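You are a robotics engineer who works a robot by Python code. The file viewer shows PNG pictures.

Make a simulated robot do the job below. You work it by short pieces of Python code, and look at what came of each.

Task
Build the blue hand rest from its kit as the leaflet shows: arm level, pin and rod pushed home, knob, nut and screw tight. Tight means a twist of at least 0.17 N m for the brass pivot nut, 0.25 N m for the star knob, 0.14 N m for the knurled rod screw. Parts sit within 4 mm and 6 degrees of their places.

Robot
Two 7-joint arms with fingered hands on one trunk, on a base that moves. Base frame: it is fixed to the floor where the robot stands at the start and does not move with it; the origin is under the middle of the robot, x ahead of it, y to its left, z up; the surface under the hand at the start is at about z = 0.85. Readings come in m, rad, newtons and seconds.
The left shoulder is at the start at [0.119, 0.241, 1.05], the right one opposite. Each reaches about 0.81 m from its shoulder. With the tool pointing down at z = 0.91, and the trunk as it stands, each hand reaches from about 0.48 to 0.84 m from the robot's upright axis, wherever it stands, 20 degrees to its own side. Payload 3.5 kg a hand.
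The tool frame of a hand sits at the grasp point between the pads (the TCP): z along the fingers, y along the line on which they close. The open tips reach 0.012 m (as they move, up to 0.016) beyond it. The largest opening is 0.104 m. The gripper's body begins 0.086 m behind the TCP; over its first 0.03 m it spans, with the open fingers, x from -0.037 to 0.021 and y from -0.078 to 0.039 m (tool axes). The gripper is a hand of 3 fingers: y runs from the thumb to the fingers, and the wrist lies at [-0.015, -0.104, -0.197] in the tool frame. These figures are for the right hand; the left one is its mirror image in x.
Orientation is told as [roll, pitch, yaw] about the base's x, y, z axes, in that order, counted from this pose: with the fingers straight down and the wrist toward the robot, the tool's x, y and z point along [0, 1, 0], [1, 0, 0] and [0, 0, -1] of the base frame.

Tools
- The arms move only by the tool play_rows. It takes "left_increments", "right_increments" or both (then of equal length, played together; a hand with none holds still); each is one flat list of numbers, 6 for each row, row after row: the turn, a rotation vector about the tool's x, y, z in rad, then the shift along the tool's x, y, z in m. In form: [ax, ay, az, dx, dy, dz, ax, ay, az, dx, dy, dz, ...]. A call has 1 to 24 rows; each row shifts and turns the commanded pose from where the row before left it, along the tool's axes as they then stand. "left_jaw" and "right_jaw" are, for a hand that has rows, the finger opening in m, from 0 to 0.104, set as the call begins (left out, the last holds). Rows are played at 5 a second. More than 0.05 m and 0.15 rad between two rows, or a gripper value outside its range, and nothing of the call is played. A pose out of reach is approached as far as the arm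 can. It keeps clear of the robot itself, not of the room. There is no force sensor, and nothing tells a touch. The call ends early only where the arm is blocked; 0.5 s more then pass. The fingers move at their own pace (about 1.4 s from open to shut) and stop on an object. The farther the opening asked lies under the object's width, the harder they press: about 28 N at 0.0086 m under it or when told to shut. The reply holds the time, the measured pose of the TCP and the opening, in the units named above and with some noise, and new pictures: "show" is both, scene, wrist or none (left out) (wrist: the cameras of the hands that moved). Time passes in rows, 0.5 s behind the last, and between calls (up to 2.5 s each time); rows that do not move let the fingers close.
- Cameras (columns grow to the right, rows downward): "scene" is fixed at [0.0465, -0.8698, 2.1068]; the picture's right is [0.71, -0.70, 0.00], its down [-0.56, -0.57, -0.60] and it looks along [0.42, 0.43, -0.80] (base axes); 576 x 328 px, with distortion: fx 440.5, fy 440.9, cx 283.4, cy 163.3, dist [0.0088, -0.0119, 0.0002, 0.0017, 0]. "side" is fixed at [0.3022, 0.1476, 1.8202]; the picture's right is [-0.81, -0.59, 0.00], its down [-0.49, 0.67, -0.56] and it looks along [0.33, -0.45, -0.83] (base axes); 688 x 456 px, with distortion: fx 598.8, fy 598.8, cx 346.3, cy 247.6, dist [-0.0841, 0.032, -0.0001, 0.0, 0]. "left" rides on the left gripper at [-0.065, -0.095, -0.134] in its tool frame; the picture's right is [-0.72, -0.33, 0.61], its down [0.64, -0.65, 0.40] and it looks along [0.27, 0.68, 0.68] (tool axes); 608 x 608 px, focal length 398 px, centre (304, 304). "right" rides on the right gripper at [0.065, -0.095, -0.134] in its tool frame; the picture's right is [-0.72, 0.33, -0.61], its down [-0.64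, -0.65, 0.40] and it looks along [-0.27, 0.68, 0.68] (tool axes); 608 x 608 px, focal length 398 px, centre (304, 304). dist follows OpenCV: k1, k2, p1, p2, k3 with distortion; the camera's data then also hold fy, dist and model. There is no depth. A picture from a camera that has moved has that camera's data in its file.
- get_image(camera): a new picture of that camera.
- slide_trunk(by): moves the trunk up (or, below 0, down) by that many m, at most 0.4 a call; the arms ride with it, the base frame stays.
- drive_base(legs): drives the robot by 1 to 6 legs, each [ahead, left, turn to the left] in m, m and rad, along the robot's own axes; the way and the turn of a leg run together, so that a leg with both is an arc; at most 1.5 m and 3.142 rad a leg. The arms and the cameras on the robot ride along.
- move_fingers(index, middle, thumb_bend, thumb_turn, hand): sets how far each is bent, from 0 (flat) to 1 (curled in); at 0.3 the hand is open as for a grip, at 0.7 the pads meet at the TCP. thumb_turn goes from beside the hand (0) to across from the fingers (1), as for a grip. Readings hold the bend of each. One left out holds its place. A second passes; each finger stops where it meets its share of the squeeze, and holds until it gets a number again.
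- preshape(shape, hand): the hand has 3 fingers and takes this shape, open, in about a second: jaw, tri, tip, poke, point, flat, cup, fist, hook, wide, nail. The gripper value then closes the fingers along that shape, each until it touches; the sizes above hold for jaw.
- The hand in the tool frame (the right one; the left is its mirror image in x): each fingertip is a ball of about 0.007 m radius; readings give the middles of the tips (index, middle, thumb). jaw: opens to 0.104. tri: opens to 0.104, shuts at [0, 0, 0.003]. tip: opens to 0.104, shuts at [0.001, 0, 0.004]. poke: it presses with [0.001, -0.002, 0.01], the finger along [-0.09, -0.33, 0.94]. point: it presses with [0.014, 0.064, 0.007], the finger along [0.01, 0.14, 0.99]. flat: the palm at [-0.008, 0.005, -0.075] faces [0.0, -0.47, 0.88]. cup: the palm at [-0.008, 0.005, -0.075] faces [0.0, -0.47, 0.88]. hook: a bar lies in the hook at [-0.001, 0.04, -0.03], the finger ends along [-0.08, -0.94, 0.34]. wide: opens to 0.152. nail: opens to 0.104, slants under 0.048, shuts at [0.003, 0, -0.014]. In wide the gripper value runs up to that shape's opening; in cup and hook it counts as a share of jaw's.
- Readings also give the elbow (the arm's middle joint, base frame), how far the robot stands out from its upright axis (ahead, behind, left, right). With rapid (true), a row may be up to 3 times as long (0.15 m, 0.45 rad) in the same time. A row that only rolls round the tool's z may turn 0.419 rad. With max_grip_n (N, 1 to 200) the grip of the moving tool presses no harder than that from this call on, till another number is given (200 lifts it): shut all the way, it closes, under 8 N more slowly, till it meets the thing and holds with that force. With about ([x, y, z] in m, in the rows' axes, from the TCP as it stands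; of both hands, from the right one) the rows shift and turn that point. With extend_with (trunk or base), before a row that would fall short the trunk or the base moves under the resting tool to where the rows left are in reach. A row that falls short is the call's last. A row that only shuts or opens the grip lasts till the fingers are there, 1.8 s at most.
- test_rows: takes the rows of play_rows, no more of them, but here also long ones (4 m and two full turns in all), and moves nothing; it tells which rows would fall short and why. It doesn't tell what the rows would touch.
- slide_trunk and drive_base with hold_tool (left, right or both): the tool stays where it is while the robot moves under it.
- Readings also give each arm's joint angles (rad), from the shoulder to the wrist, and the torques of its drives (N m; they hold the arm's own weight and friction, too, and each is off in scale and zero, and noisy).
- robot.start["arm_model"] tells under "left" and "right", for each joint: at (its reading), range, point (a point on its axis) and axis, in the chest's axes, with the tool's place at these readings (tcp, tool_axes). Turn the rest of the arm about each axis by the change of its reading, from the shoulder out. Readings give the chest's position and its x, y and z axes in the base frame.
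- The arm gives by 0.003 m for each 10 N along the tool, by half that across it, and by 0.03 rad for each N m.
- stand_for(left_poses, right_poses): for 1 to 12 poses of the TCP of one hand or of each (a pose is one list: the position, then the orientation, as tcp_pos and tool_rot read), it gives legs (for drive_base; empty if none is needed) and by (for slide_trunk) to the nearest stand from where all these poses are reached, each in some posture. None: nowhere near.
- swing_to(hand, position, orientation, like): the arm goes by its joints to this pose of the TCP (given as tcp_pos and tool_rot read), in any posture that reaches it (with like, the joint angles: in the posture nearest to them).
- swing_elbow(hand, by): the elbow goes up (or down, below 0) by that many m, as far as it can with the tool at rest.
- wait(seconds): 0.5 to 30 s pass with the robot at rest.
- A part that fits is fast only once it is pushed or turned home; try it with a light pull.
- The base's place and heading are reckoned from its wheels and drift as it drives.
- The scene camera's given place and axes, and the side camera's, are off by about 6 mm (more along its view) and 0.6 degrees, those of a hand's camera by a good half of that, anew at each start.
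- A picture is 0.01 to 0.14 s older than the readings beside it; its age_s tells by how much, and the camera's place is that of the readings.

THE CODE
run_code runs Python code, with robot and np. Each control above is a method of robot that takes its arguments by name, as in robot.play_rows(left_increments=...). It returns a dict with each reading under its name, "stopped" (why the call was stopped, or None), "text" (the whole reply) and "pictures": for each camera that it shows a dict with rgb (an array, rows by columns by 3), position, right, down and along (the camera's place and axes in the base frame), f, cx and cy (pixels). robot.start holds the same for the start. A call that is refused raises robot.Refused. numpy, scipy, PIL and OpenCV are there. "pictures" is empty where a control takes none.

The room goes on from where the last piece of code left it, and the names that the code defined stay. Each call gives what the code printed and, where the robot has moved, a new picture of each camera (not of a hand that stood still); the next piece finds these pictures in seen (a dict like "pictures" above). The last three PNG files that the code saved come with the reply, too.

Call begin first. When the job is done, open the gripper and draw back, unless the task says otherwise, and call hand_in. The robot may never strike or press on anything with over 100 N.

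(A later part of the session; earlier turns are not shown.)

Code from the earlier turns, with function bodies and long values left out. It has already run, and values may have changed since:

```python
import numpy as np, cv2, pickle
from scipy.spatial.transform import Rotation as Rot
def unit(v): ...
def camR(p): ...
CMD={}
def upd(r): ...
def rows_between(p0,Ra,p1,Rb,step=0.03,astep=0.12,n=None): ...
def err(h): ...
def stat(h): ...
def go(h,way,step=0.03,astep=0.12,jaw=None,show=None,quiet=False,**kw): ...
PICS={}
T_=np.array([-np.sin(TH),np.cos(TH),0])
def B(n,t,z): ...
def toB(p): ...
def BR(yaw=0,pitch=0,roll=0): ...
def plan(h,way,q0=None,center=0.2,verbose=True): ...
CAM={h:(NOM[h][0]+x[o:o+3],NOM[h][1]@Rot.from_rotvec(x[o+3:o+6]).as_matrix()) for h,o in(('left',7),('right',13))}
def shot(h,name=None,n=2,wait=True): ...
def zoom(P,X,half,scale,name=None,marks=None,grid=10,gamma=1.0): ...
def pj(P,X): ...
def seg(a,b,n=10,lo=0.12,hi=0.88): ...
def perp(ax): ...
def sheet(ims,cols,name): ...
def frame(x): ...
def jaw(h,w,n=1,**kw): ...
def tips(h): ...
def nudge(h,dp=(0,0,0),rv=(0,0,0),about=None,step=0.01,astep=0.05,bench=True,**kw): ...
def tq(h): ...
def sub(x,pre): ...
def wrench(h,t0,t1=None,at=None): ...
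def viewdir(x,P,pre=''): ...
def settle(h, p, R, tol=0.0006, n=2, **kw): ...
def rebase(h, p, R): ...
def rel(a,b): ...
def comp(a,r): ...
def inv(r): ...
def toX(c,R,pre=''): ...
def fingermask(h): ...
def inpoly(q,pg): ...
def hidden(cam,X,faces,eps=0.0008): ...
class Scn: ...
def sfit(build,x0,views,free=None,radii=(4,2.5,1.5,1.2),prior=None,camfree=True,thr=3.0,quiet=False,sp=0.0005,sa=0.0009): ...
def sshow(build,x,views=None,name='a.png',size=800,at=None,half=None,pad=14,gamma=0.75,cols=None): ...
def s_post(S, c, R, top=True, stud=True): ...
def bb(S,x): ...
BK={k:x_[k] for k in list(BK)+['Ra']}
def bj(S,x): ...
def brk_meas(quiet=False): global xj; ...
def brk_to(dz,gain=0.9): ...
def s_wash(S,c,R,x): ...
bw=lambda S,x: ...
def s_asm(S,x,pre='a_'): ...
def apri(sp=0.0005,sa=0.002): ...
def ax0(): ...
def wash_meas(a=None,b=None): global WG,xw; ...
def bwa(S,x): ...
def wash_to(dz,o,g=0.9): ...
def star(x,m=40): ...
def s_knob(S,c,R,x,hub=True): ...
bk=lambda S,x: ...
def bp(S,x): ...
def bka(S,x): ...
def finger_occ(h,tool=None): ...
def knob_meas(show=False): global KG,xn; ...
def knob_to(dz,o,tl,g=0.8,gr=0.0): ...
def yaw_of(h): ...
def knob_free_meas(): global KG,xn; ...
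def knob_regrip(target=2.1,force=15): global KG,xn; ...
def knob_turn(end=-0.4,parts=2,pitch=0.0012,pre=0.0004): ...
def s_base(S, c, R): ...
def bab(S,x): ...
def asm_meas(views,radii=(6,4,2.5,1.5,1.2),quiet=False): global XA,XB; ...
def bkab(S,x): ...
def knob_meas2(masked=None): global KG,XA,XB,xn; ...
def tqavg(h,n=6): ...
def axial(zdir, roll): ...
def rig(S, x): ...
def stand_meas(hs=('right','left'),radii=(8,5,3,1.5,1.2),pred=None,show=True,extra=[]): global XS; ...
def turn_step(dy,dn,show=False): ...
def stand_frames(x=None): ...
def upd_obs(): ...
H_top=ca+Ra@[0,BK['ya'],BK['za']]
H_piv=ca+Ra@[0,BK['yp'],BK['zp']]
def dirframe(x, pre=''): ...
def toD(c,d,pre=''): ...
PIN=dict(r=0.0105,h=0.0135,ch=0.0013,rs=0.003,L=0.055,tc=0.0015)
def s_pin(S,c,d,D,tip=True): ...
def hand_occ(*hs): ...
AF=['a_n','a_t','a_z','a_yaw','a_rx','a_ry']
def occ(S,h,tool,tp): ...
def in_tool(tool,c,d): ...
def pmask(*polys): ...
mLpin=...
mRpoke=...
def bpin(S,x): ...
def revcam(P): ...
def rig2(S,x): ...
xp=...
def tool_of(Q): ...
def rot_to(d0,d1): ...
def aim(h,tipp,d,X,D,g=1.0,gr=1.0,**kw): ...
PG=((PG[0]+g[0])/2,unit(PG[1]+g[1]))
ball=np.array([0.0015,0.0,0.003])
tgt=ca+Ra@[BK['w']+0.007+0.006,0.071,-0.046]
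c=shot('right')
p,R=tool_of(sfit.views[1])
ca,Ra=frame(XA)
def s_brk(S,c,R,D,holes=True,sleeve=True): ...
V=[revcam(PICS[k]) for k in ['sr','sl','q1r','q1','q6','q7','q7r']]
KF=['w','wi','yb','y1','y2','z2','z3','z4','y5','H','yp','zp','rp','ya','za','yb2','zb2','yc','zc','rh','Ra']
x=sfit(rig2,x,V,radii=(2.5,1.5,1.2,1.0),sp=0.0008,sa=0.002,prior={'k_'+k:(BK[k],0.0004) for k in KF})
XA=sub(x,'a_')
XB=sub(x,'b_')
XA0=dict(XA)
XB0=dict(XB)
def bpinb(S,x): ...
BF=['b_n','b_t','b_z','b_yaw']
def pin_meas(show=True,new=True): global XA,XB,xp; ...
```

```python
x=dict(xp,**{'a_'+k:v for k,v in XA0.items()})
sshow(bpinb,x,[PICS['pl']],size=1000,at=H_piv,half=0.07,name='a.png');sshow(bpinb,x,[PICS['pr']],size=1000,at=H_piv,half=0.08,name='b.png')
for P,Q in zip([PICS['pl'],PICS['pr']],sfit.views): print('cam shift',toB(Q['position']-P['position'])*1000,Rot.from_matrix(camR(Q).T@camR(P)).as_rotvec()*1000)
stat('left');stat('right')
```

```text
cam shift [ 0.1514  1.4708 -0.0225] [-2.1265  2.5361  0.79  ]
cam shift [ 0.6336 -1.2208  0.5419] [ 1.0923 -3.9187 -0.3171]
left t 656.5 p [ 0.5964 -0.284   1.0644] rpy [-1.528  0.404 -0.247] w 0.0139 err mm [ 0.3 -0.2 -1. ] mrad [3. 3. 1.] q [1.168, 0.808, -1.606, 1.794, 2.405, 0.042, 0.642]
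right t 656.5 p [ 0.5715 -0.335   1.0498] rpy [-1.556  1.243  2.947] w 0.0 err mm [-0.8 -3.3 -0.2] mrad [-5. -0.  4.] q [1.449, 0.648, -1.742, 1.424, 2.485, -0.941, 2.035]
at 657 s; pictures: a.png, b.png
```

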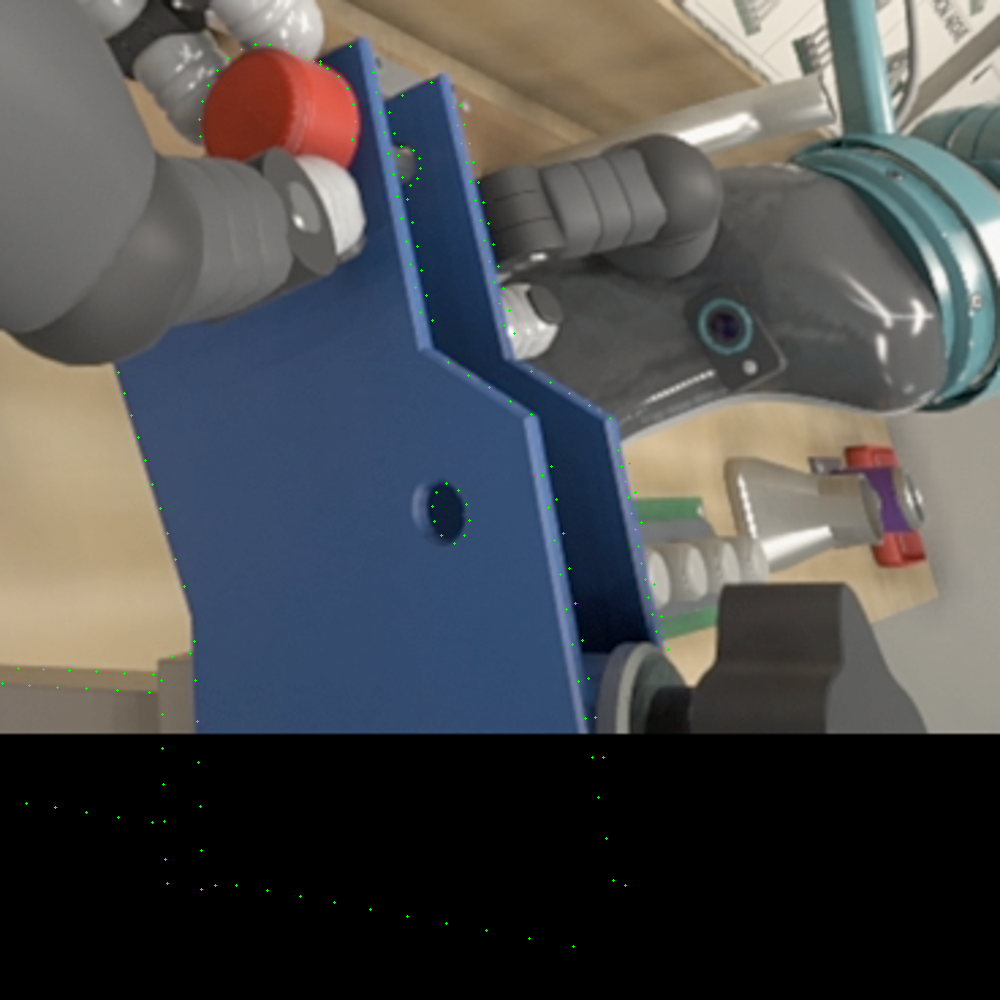

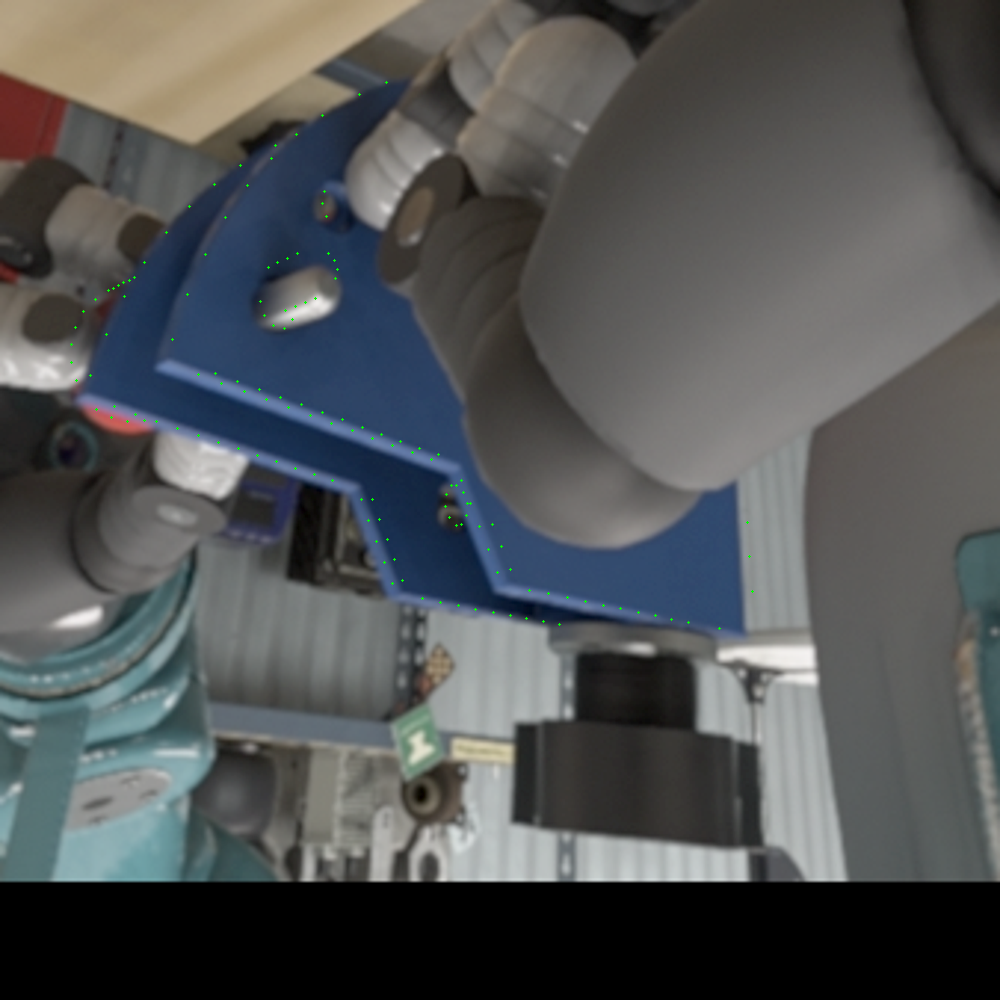

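```python
from scipy.ndimage import gaussian_filter, map_coordinates
def score(build,x,views):
    tot=0;cnt=0
    for P in views:
        if '_im' not in P: P['_im']=gaussian_filter(np.asarray(P['rgb'],float)**0.8*3,(0.6,0.6,0))
        im=P['_im'];S=Scn(P,True);build(S,x);X,Tn,ok=S.out();uv=pj(P,X);hh,ww=im.shape[:2]
        ok=ok&(uv>3).all(1)&(uv[:,0]<ww-4)&(uv[:,1]<hh-4)
        if 'mask' in P: ok&=P['mask'][np.clip(uv[:,1],0,hh-1).astype(int),np.clip(uv[:,0],0,ww-1).astype(int)]>0
        if not ok.any(): continue
        X,Tn,uv=X[ok],Tn[ok],uv[ok];tg=pj(P,X+Tn*1e-4)-uv;tg/=np.linalg.norm(tg,axis=1)[:,None]+1e-12;nr=np.c_[-tg[:,1],tg[:,0]]
        f=lambda G:np.stack([map_coordinates(im[...,c],[G[:,1],G[:,0]],order=1,mode='nearest') for c in range(3)],-1)
        g=lambda o:np.linalg.norm(f(uv+nr*(o+0.5))-f(uv+nr*(o-0.5)),axis=1)
        g0,g1,g2=g(0),g(1.2),g(-1.2)
        tot+=((g0>3)&(g0>=np.maximum(g1,g2))).sum();cnt+=len(g0)
    return tot/max(cnt,1)
def mfit(build,x,views,starts,**kw):
    best=None
    for s in starts:
        x1=dict(x)
        for k,v in s.items(): x1[k]+=v
        x1=sfit(build,x1,views,quiet=True,**kw);sc_=score(build,x1,sfit.views)
        if best is None or sc_>best[0]: best=(sc_,x1,sfit.views)
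    sfit.views=best[2];print('score %.2f'%best[0],' '.join('%s=%.4f'%(k,best[1][k]) for k in (kw.get('free') or best[1])))
    return best[1]
def pin_meas(show=True,new=True):
    global xp,XA,XB
    if new: shot('left','pl');shot('right','pr',wait=False)
    a,c=PICS['pl'],PICS['pr'];a['mask']=mLpin;c['mask']=mRpoke
    p,R=a['tool'];x=dict(xp,**toD(p+R@PG[0],R@PG[1]),**ax0(),**{'b_'+k:v for k,v in XB.items()})
    x['z']+=0.001;x['dz']=0.005;x['dn']=0.01
    pr={'dn':(x['dn'],0.02),'dz':(x['dz'],0.02),'a_z':(XA0['z'],0.0005),**{'b_'+k:(XB0[k],0.0005 if k!='yaw' else 0.003) for k in XB0}}
    xp=mfit(bpinb,x,[a,c],[{},{'a_t':0.002,'a_ry':-0.01},{'a_t':-0.002,'a_ry':0.01}],free=['n','t','z','dn','dz']+AF+BF,radii=(4,3,2,1.2,1.2),prior=pr,sp=0.001,sa=0.002)
    XA=sub(xp,'a_');ca,Ra=frame(XA);hd,d=dirframe(xp);tp=hd+d*PIN['L'];H=ca+Ra@[-BK['w'],BK['ya'],BK['za']]
    g=in_tool(tool_of(sfit.views[0]),hd,d)
    print('tip-hole (x,y,z)',(Ra.T@(tp-H)*1000).round(2),'dir',(Ra.T@d).round(3),'in tool',(g[0]*1000).round(1),g[1].round(3),'ball',(Ra.T@(tool_of(sfit.views[1])[0]+tool_of(sfit.views[1])[1]@ball-ca)*1000).round(1))
    if show: sshow(bpinb,xp,size=700,at=H,half=0.04)
    return tp,d,H,Ra[:,0],g
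tp,d,H,Dn,g=pin_meas(new=False)
```

```text
score 0.58 n=0.6434 t=-0.1487 z=1.0659 dn=-0.0208 dz=0.0030 a_n=0.5589 a_t=-0.1801 a_z=1.0953 a_yaw=-1.5517 a_rx=-0.0062 a_ry=-0.0038 b_n=0.5569 b_t=-0.1813 b_z=0.9072 b_yaw=-1.5310
tip-hole (x,y,z) [40.92 -0.63 -0.04] dir [ 0.999 -0.04  -0.001] in tool [-0.5 -0.3 -1.9] [-0.051  0.013  0.999] ball [ 24.4  72.5 -46.1]
at 657 s; pictures: a.png
```

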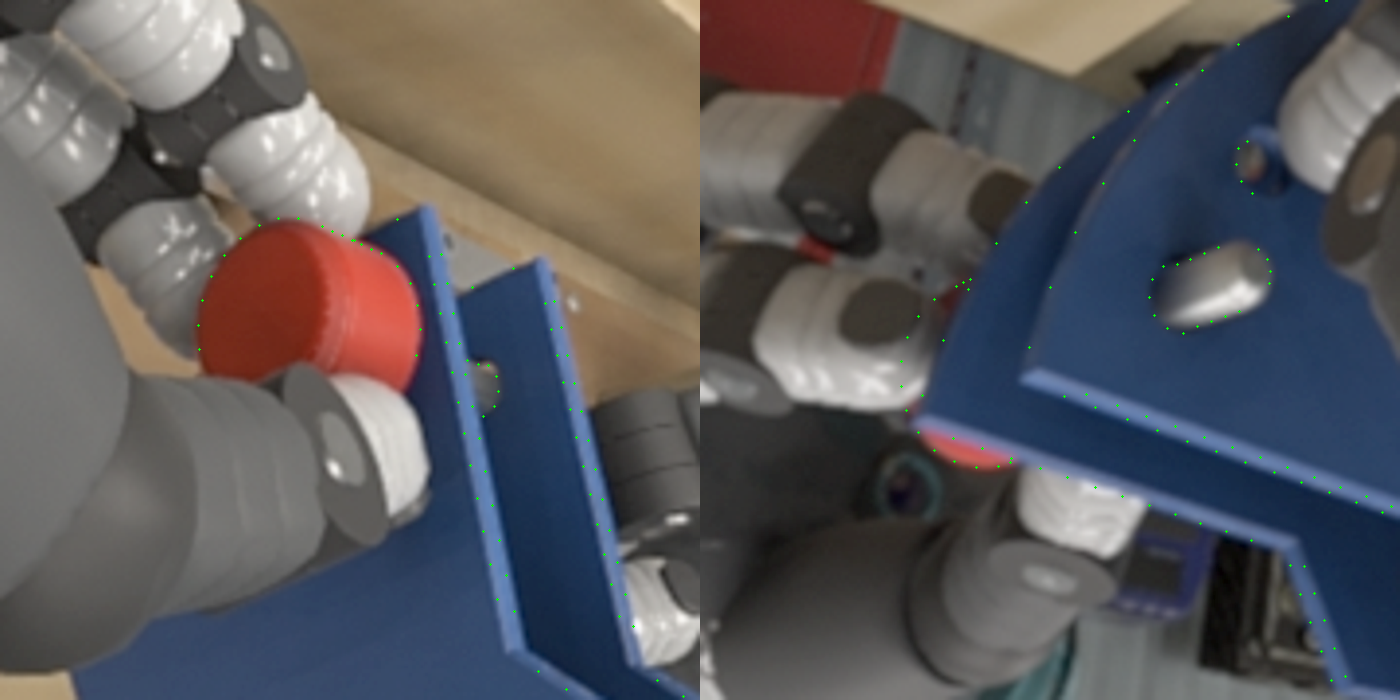

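```python
a,c=PICS['pl'],PICS['pr']
def bbrk(S,x):
    ca,Ra=frame(sub(x,'a_'));s_brk(S,ca,Ra,BK);s_post(S,ca-Ra[:,2]*0.0015,Ra,top=False,stud=False)
for P in(a,c):
    x=mfit(bbrk,{'a_'+k:v for k,v in XA0.items()},[P],[{'a_t':dt,'a_ry':-dt/0.2,'a_yaw':dy} for dt in(0,0.0015,0.003,0.0045) for dy in(0,0.02)],radii=(1.5,1.5,1.2,1.0),camfree=False,prior={'a_z':(1.0953,0.0007),'a_n':(0.5584,0.001)})
    sshow(bbrk,x,[P],size=800,at=H_piv,half=0.07,name='a.png' if P is a else 'b.png')
```

```text
score 0.61 a_n=0.5585 a_t=-0.1816 a_z=1.0939 a_yaw=-1.5483 a_rx=-0.0039 a_ry=-0.0073
score 0.56 a_n=0.5581 a_t=-0.1786 a_z=1.0948 a_yaw=-1.5463 a_rx=-0.0076 a_ry=-0.0067
at 657 s; pictures: a.png, b.png
```

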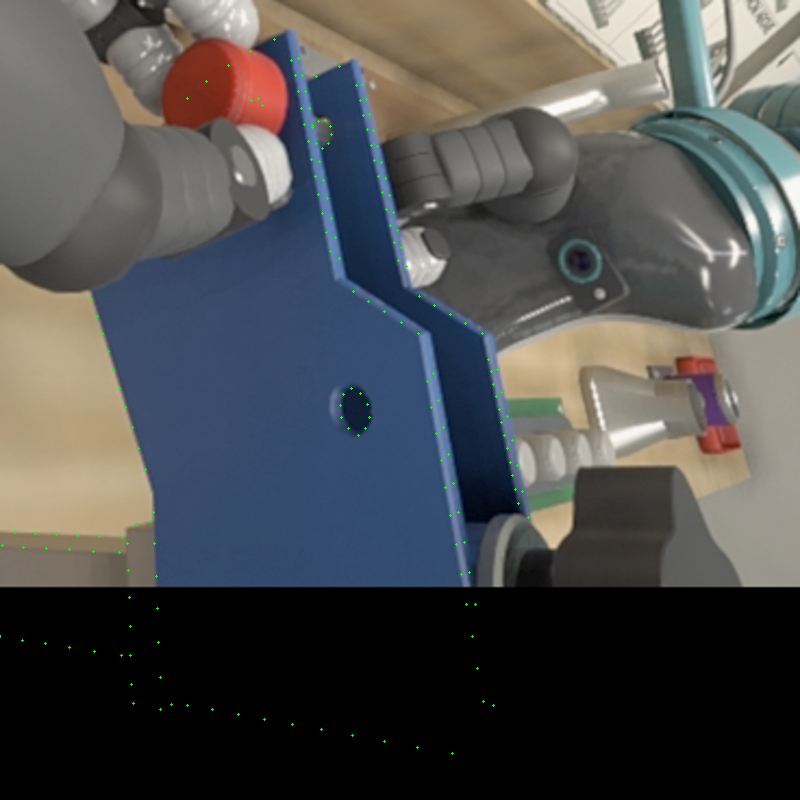

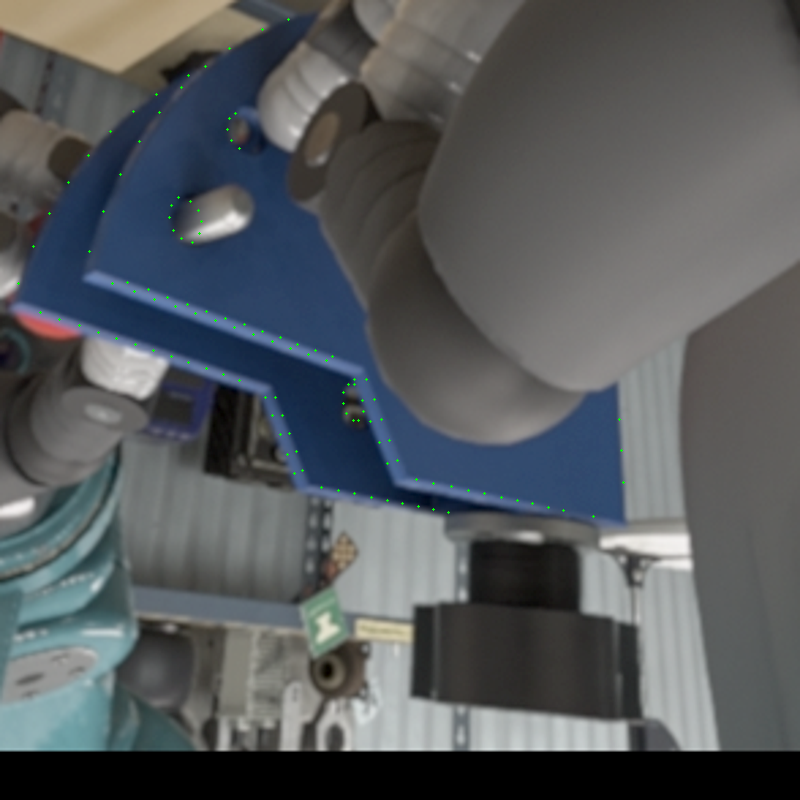

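```python
tl0=tq('left');tr0=tq('right');ims=[]
Dn=frame(XA0)[1][:,0]
def look2(X,hl=45,s=4):
    a=shot('left','pl');c=shot('right','pr',wait=False)
    return [zoom(a,X,hl,s,grid=0,gamma=0.8),zoom(c,X,hl,s,grid=0,gamma=0.8)]
ims+=look2(H_top)
for i in range(3):
    nudge('left',Dn*0.002,bench=False,step=0.001,quiet=True)
    ims+=look2(H_top)
    print('L',wrench('left',tl0).round(1),(toB(err('left')[0])*1000).round(1),'R',wrench('right',tr0).round(1),(toB(err('right')[0])*1000).round(1))
sheet(ims[0::2]+ims[1::2],4,'a.png');tips('left');tips('right')
```

```text
L [ 2.4 -2.3 -0.8 -0.1  0.  -0.3] [0.2 0.3 0.1] R [ 1.9  1.2  1.1 -0.2  0.2  0.4] [-0.1 -3.4 -0.4]
L [-0.1 -3.6  0.2  0.1  0.   0. ] [-0.9  0.8 -1.8] R [-1.5  2.1  2.  -0.3 -0.2 -0.4] [-1.  -2.  -0.8]
L [ 0.8 -8.2 -1.1  0.1  0.1 -0. ] [ 1.1  2.3 -0.9] R [-1.6  4.1 -0.2 -0.2 -0.2 -0.4] [-0.1 -4.1 -0.6]
tri w 0.0128 [[-0.0092, 0.0126, 0.0037], [0.0083, 0.0101, 0.0039], [0.0002, -0.017, 0.0029]] [0.67, 0.68, 0.62, 1.0]
poke w 0.0 [[0.0026, -0.0005, 0.0026], [-0.0089, -0.0041, -0.0475], [0.0058, -0.0039, -0.0405]] [0.71, 0.93, 1.0, 1.0]
at 661 s; pictures: scene, left, side, a.png
```

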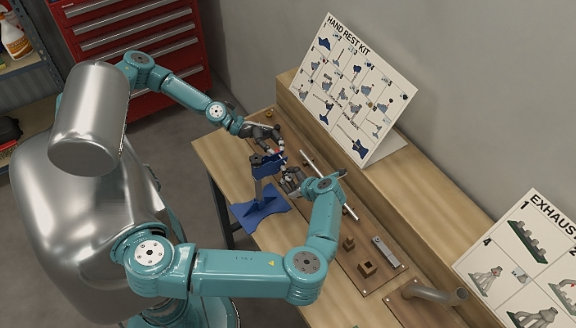

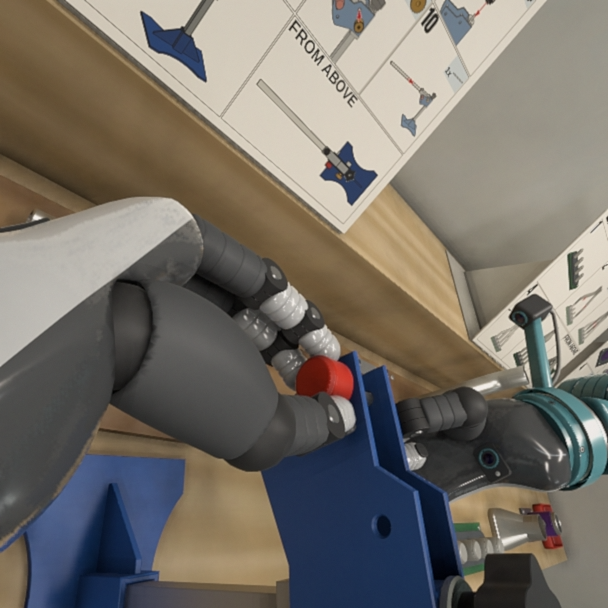

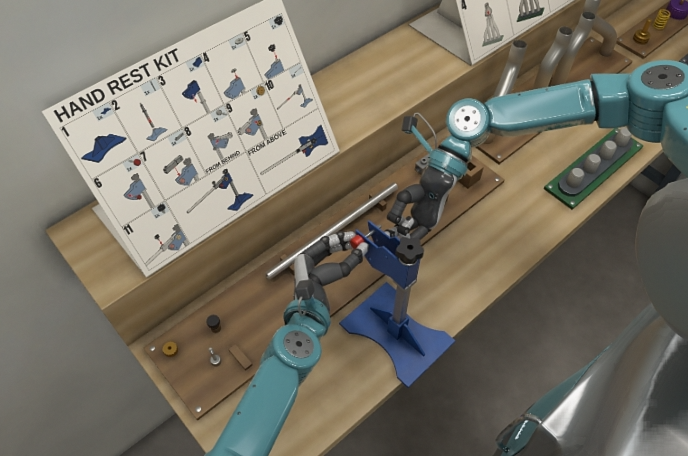

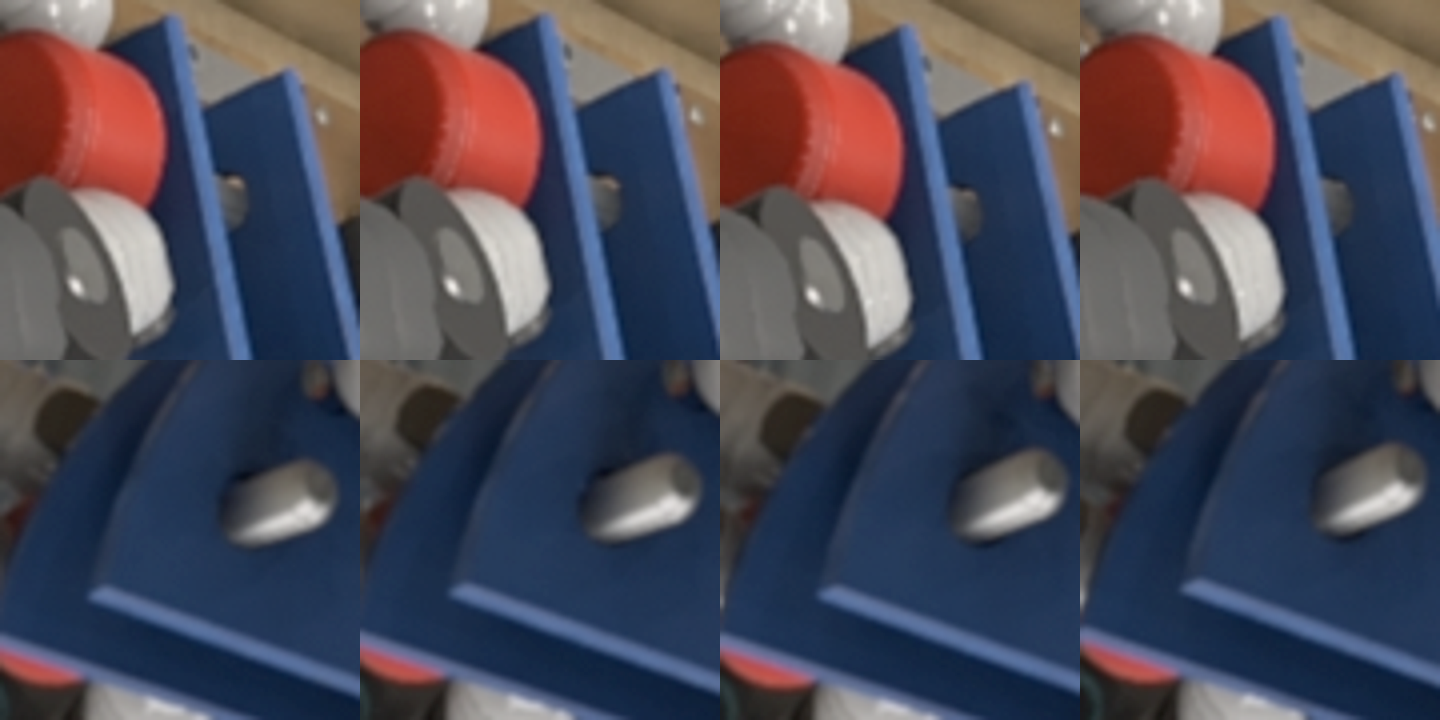

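```python
ims=[]
def both(dl,dr,step=0.001,rl=(0,0,0),rr=(0,0,0),n=None,**kw):
    n=n or max(1,int(np.ceil(max(np.linalg.norm(dl),np.linalg.norm(dr))/step)));A={};E={}
    for h,d,rv in(('left',dl,rl),('right',dr,rr)):
        p,R=CMD[h];E[h]=(p+d,Rot.from_rotvec(rv).as_matrix()@R);A[h+'_increments']=[float(v) for v in np.ravel(rows_between(p,R,*E[h],n=n))]
    r=upd(robot.play_rows(**A,**kw));CMD.update(E);return r
for i in range(2):
    both(Dn*0.002,-Dn*0.0025)
    ims+=look2(H_top)
    print('L',wrench('left',tl0).round(1),(toB(err('left')[0])*1000).round(1),'R',wrench('right',tr0).round(1),(toB(err('right')[0])*1000).round(1))
both(-Dn*0.008,Dn*0.005);both(Dn*0,Dn*0.005)
ims+=look2(H_top);print('L',wrench('left',tl0).round(1),(toB(err('left')[0])*1000).round(1))
nudge('left',-Dn*0.004,bench=False,step=0.001,quiet=True)
ims+=look2(H_top);print('L',wrench('left',tl0).round(1),(toB(err('left')[0])*1000).round(1))
sheet(ims[0::2]+ims[1::2],4,'a.png');tips('left');tips('right')
```

```text
L [  4.3 -12.4  -2.2  -0.    0.1  -0.5] [ 1.4  3.9 -1.2] R [ 0.8  9.5 -0.6 -0.2  0.1  0.2] [-0.1 -6.5 -0.8]
L [  1.6 -16.1   0.5   0.3   0.1   0.1] [ 1.4  5.8 -0.8] R [ 2.7 13.5  0.6  0.1  0.1  0.2] [ 0.1 -8.7 -1.6]
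L [ 0.4 -0.8 -0.6 -0.  -0.  -0.1] [-1.2 -0.7 -0.9]
L [ 1.5 -3.4 -0.6  0.1  0.1 -0. ] [-0.7 -1.  -0.9]
tri w 0.0125 [[-0.0078, 0.013, 0.0041], [0.0092, 0.0114, 0.0049], [-0.0009, -0.0171, 0.003]] [0.66, 0.67, 0.63, 1.0]
poke w 0.0 [[0.0026, 0.0005, 0.0033], [-0.0089, -0.0041, -0.0475], [0.0058, -0.0039, -0.0405]] [0.71, 0.93, 1.0, 1.0]
at 670 s; pictures: scene, right, left, side, a.png
```

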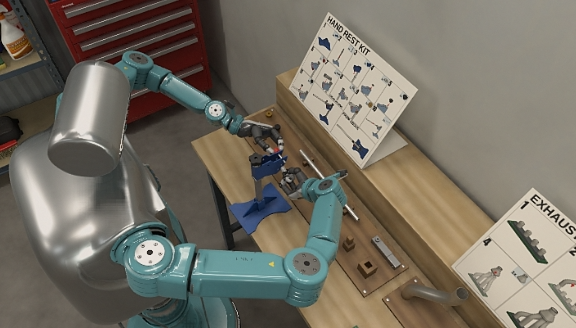

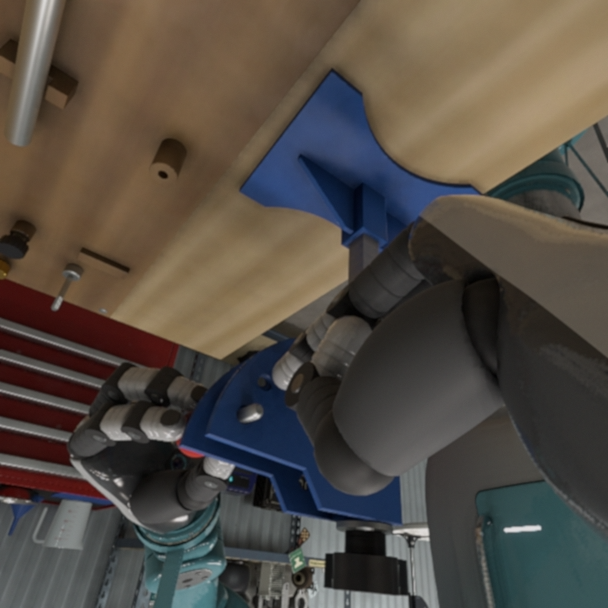

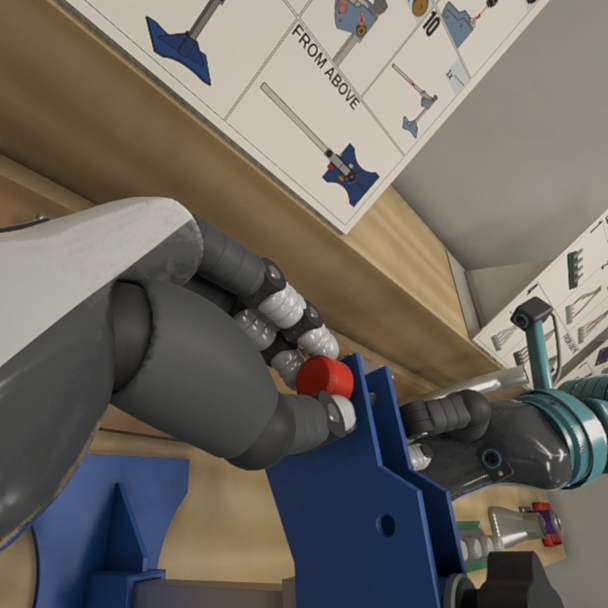

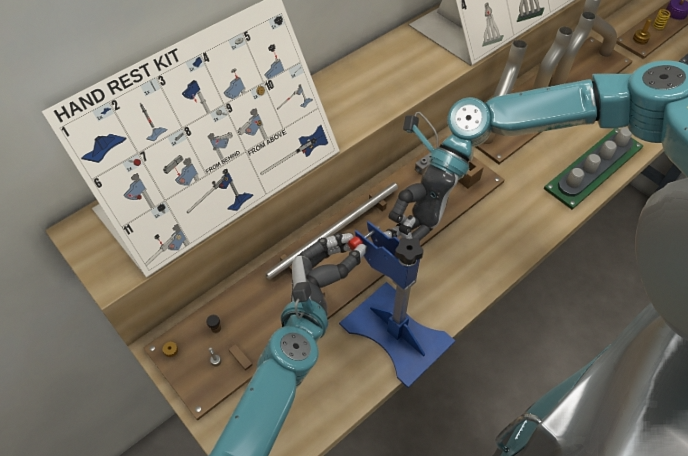

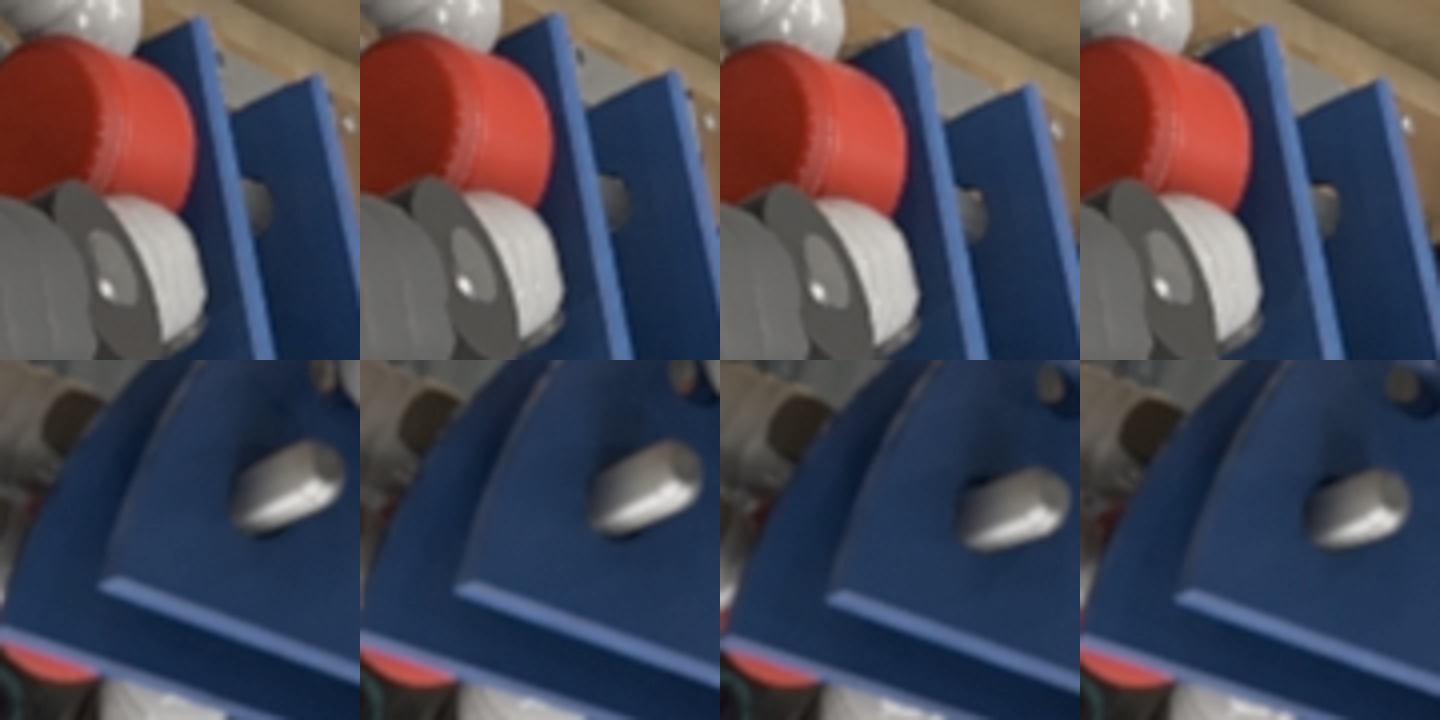

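```python
nudge('left',Dn*0.003,bench=False,step=0.001,quiet=True)
jaw('left',0.04,4);tips('left')
nudge('left',-Dn*0.045,bench=False,step=0.008,quiet=True)
upd(robot.preshape(shape='poke',hand='left'));jaw('left',0.0,2,max_grip_n=200);tips('left')
a=shot('left','pl');c=shot('right','pr',wait=False)
sheet([zoom(a,H_top,70,5,grid=0,gamma=0.8),zoom(c,H_top,70,5,grid=0,gamma=0.8)],2,'a.png')
```

```text
tri w 0.0377 [[-0.0089, 0.0271, 0.0038], [0.0085, 0.0282, 0.0039], [0.0003, -0.028, 0.0035]] [0.54, 0.54, 0.55, 1.0]
poke w 0.0001 [[-0.0022, 0.001, 0.0033], [0.009, -0.0047, -0.0471], [-0.0056, -0.0034, -0.0411]] [0.71, 0.93, 1.0, 1.0]
at 677 s; pictures: scene, left, side, a.png
```

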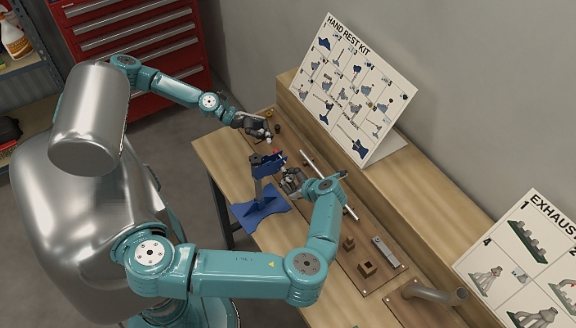

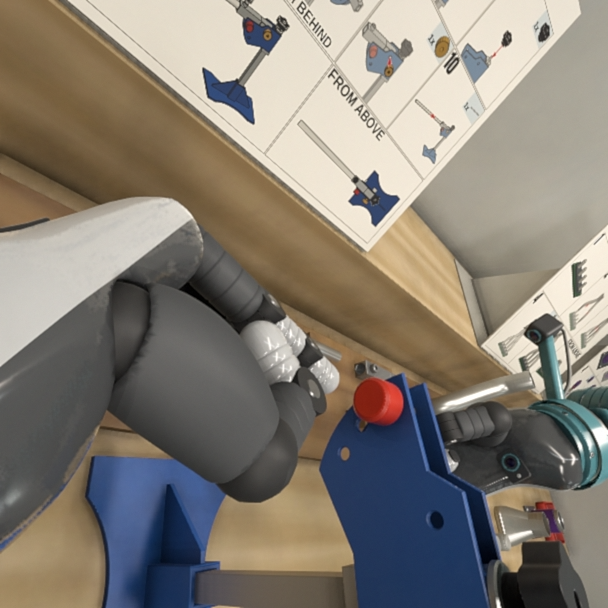

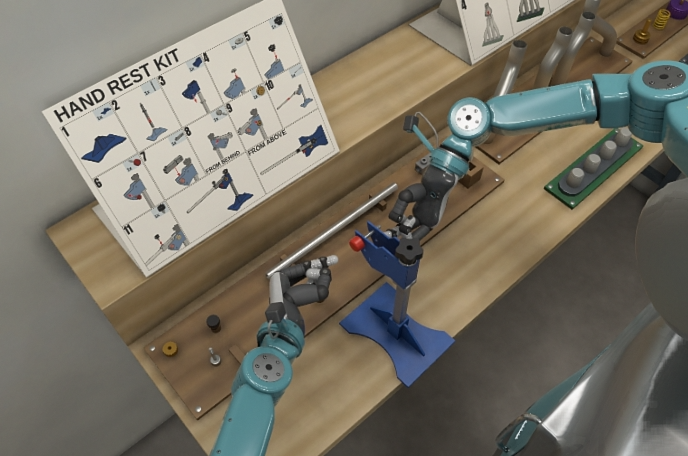

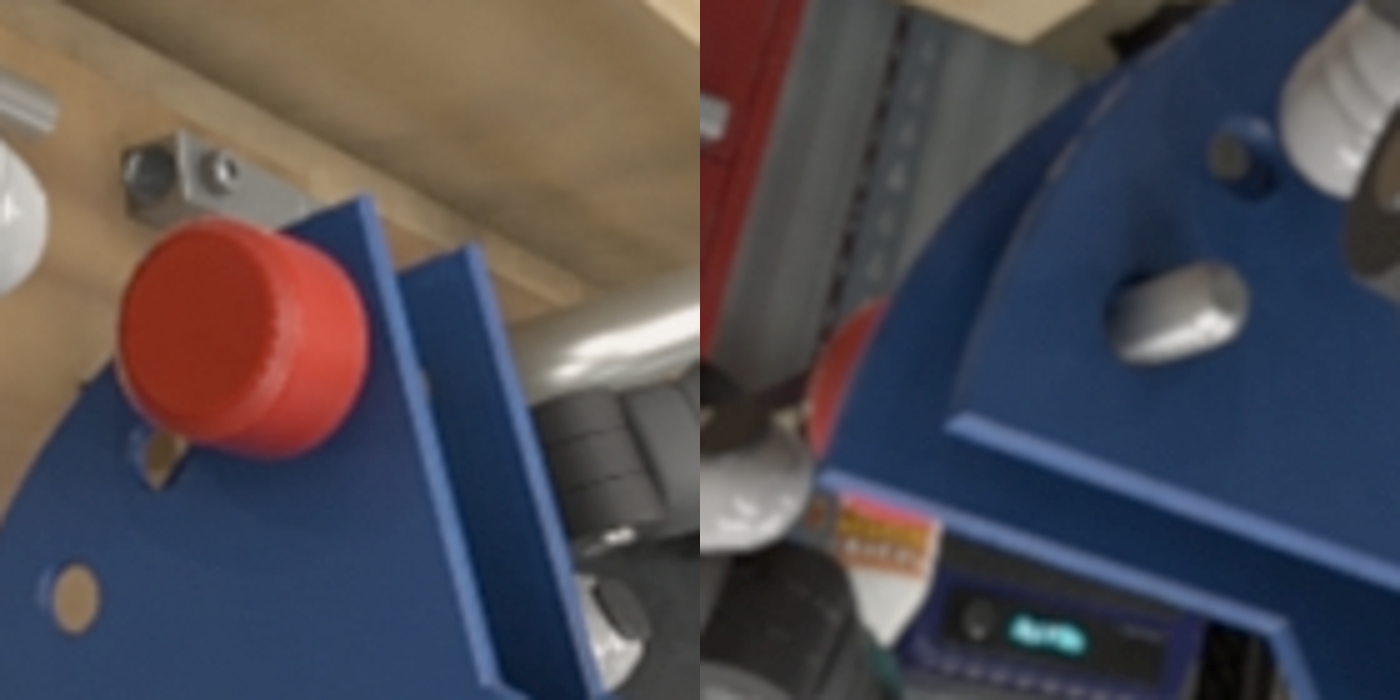

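```python
ca,Ra=frame(XA0);ballL=np.array([-0.002,0.001,0.0033])
p,R=a['tool'];tg=ca+Ra@[-BK['w']-0.0135-0.0075-0.006,BK['ya'],BK['za']-0.0003]
nudge('left',tg-(p+R@ballL),bench=False,step=0.005,quiet=True)
a=shot('left');p,R=a['tool'];e=tg-(p+R@ballL);print((Ra.T@e*1000).round(1))
tl0=tq('left');tr0=tq('right');ims=[]
both(Dn*0.004+(e-Dn*(e@Dn))*0.8,-Dn*0.004);ims+=look2(H_top)
for i in range(3):
    both(Dn*0.004,-Dn*0.0035)
    ims+=look2(H_top)
    print('L',wrench('left',tl0).round(1),(toB(err('left')[0])*1000).round(1),'R',wrench('right',tr0).round(1),(toB(err('right')[0])*1000).round(1))
sheet(ims[0::2]+ims[1::2],4,'a.png');tips('left');tips('right')
```

```text
[ 1.8 -0.7 -0.9]
L [ 0.2 -5.1 -0.  -0.2 -0.1 -0.2] [ 0.4  2.8 -0.7] R [ 0.8  6.8 -0.7 -0.   0.1  0.1] [ 0.4 -4.7 -2.2]
L [  2.9 -15.5  -1.9  -0.1  -0.   -0.1] [ 2.4  6.4 -1.4] R [ 2.1 17.3 -2.8  0.1  0.2  0.3] [ 1.9 -9.3 -1.2]
L [  3.9 -24.4  -2.2   0.3   0.2  -0.2] [ 2.5  9.5 -1.1] R [ 2.1 25.5 -1.6 -0.   0.1  0.2] [  0.9 -12.8  -1.9]
poke w 0.0001 [[-0.0015, -0.0001, 0.0032], [0.009, -0.0047, -0.0471], [-0.0061, -0.0027, -0.0417]] [0.71, 0.93, 1.0, 1.0]
poke w 0.0 [[0.0027, -0.001, 0.0026], [-0.0089, -0.0041, -0.0475], [0.0058, -0.0039, -0.0405]] [0.71, 0.93, 1.0, 1.0]
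at 687 s; pictures: scene, right, left, side, a.png
```

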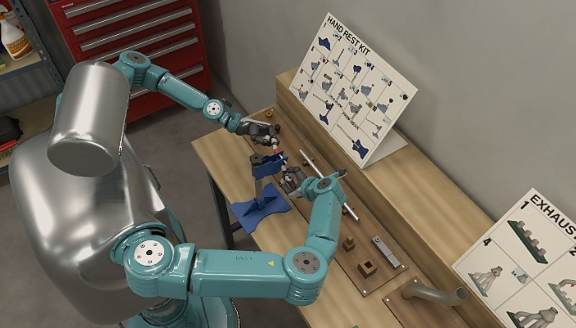

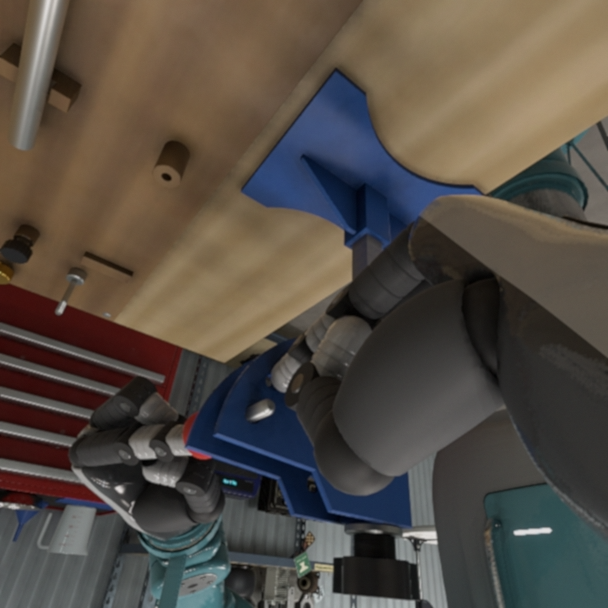

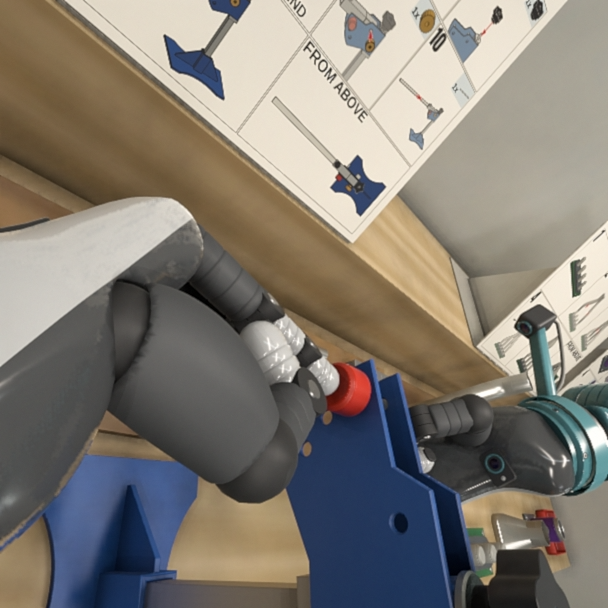

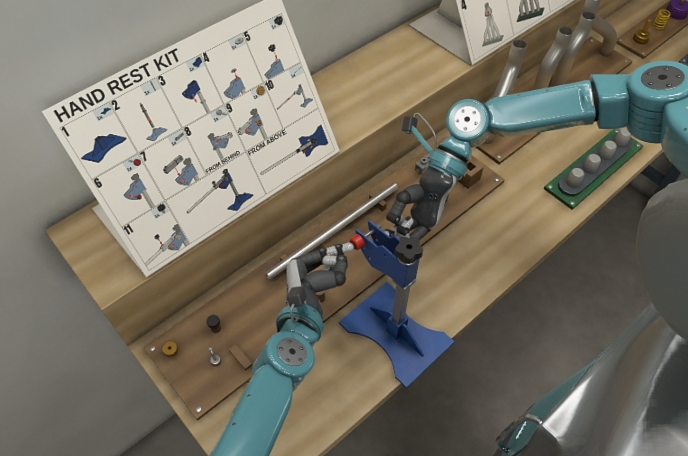

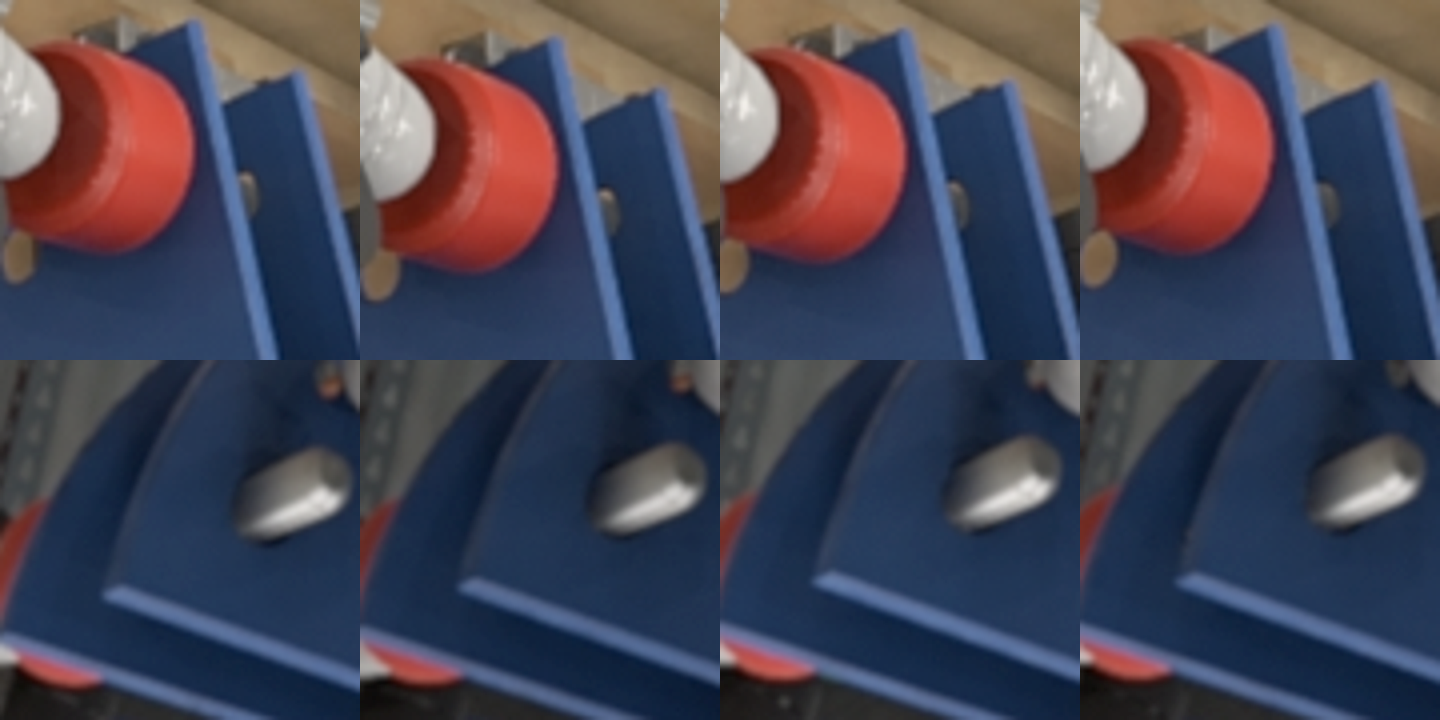

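```python
both(-Dn*0.011,Dn*0.011,step=0.001)
both(-Dn*0.05,Dn*0.05,step=0.008)
CMD['right']=shot('right')['tool'];CMD['left']=shot('left')['tool']
way=[(B(0.63,-0.27,1.14),axial(T_,1.2)),(B(0.63,-0.27,1.16),BR(0.9)),(B(0.645,-0.25,1.12),BR(0.3))]
R_=BR(0.3);cpos=B(0.555,-0.1655,1.23);way[-1]=(cpos-R_@CAM['right'][0],R_);print(toB(way[-1][0]))
plan('right',way)
```

```text
[ 0.6636 -0.1982  1.1009]
 plan [ 0.63 -0.27  1.14] clear 0.096 palm-brk margin 0.66 err 0.0000 [ 0.99  0.92 -0.92  1.86  1.78 -0.94  2.03]
 plan [ 0.63 -0.27  1.16] clear 0.129 palm-post margin 0.65 err 0.0000 [ 1.57  0.72 -1.27  1.86  1.45 -1.2   0.24]
 plan [ 0.664 -0.198  1.101] clear 0.046 palm-post margin 0.64 err 0.0000 [ 1.59  0.41 -1.5   1.77  0.97 -1.32  1.11]
at 692 s; pictures: scene, right, left, side
```

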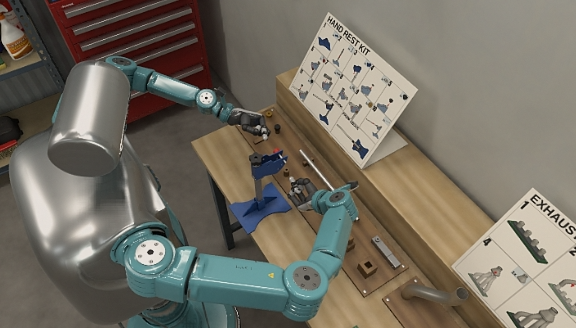

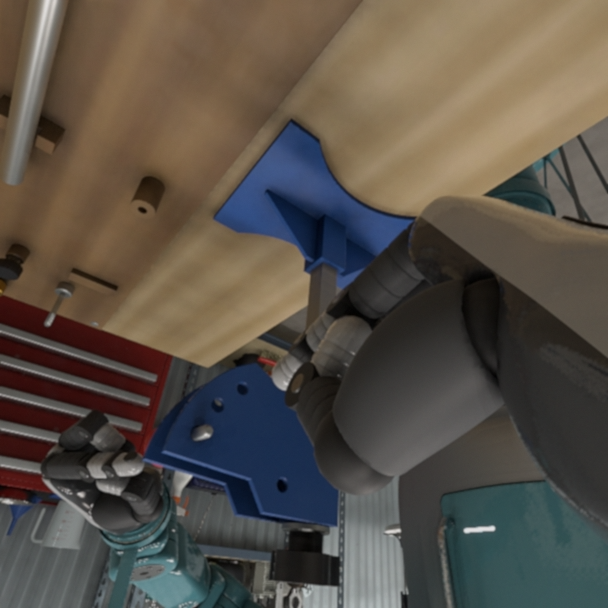

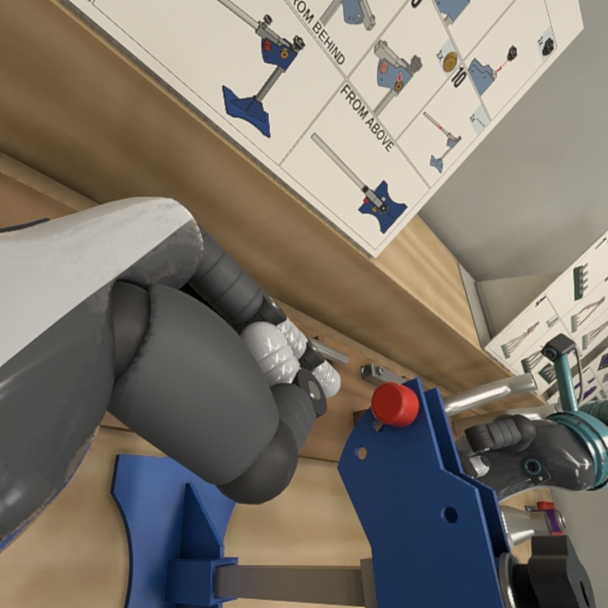

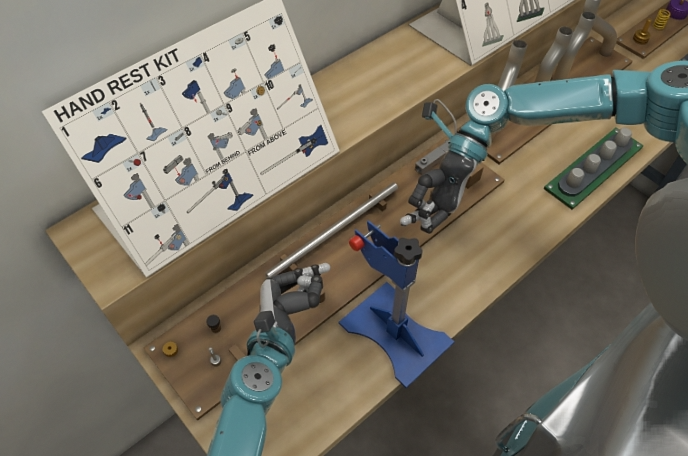

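```python
cpos=B(0.56,-0.1660,1.245);way[-1]=(cpos-R_@CAM['right'][0],R_)
go('right',way,step=0.025,astep=0.12)
c=shot('right','pv',n=4);print(toB(c['position']))
zoom(c,H_top,50,10,'a.png',gamma=0.75)
```

```text
right t 699.6 p [ 0.6103 -0.3361  1.1153] rpy [ 0.004 -0.006  0.084] w 0.0 err mm [-1.2 -0.6 -0.6] mrad [ 4. -6. -3.] q [1.772, 0.41, -1.691, 1.756, 1.084, -1.182, 1.183]
[ 0.5586 -0.1674  1.2444]
at 700 s; pictures: scene, right, side, a.png
```

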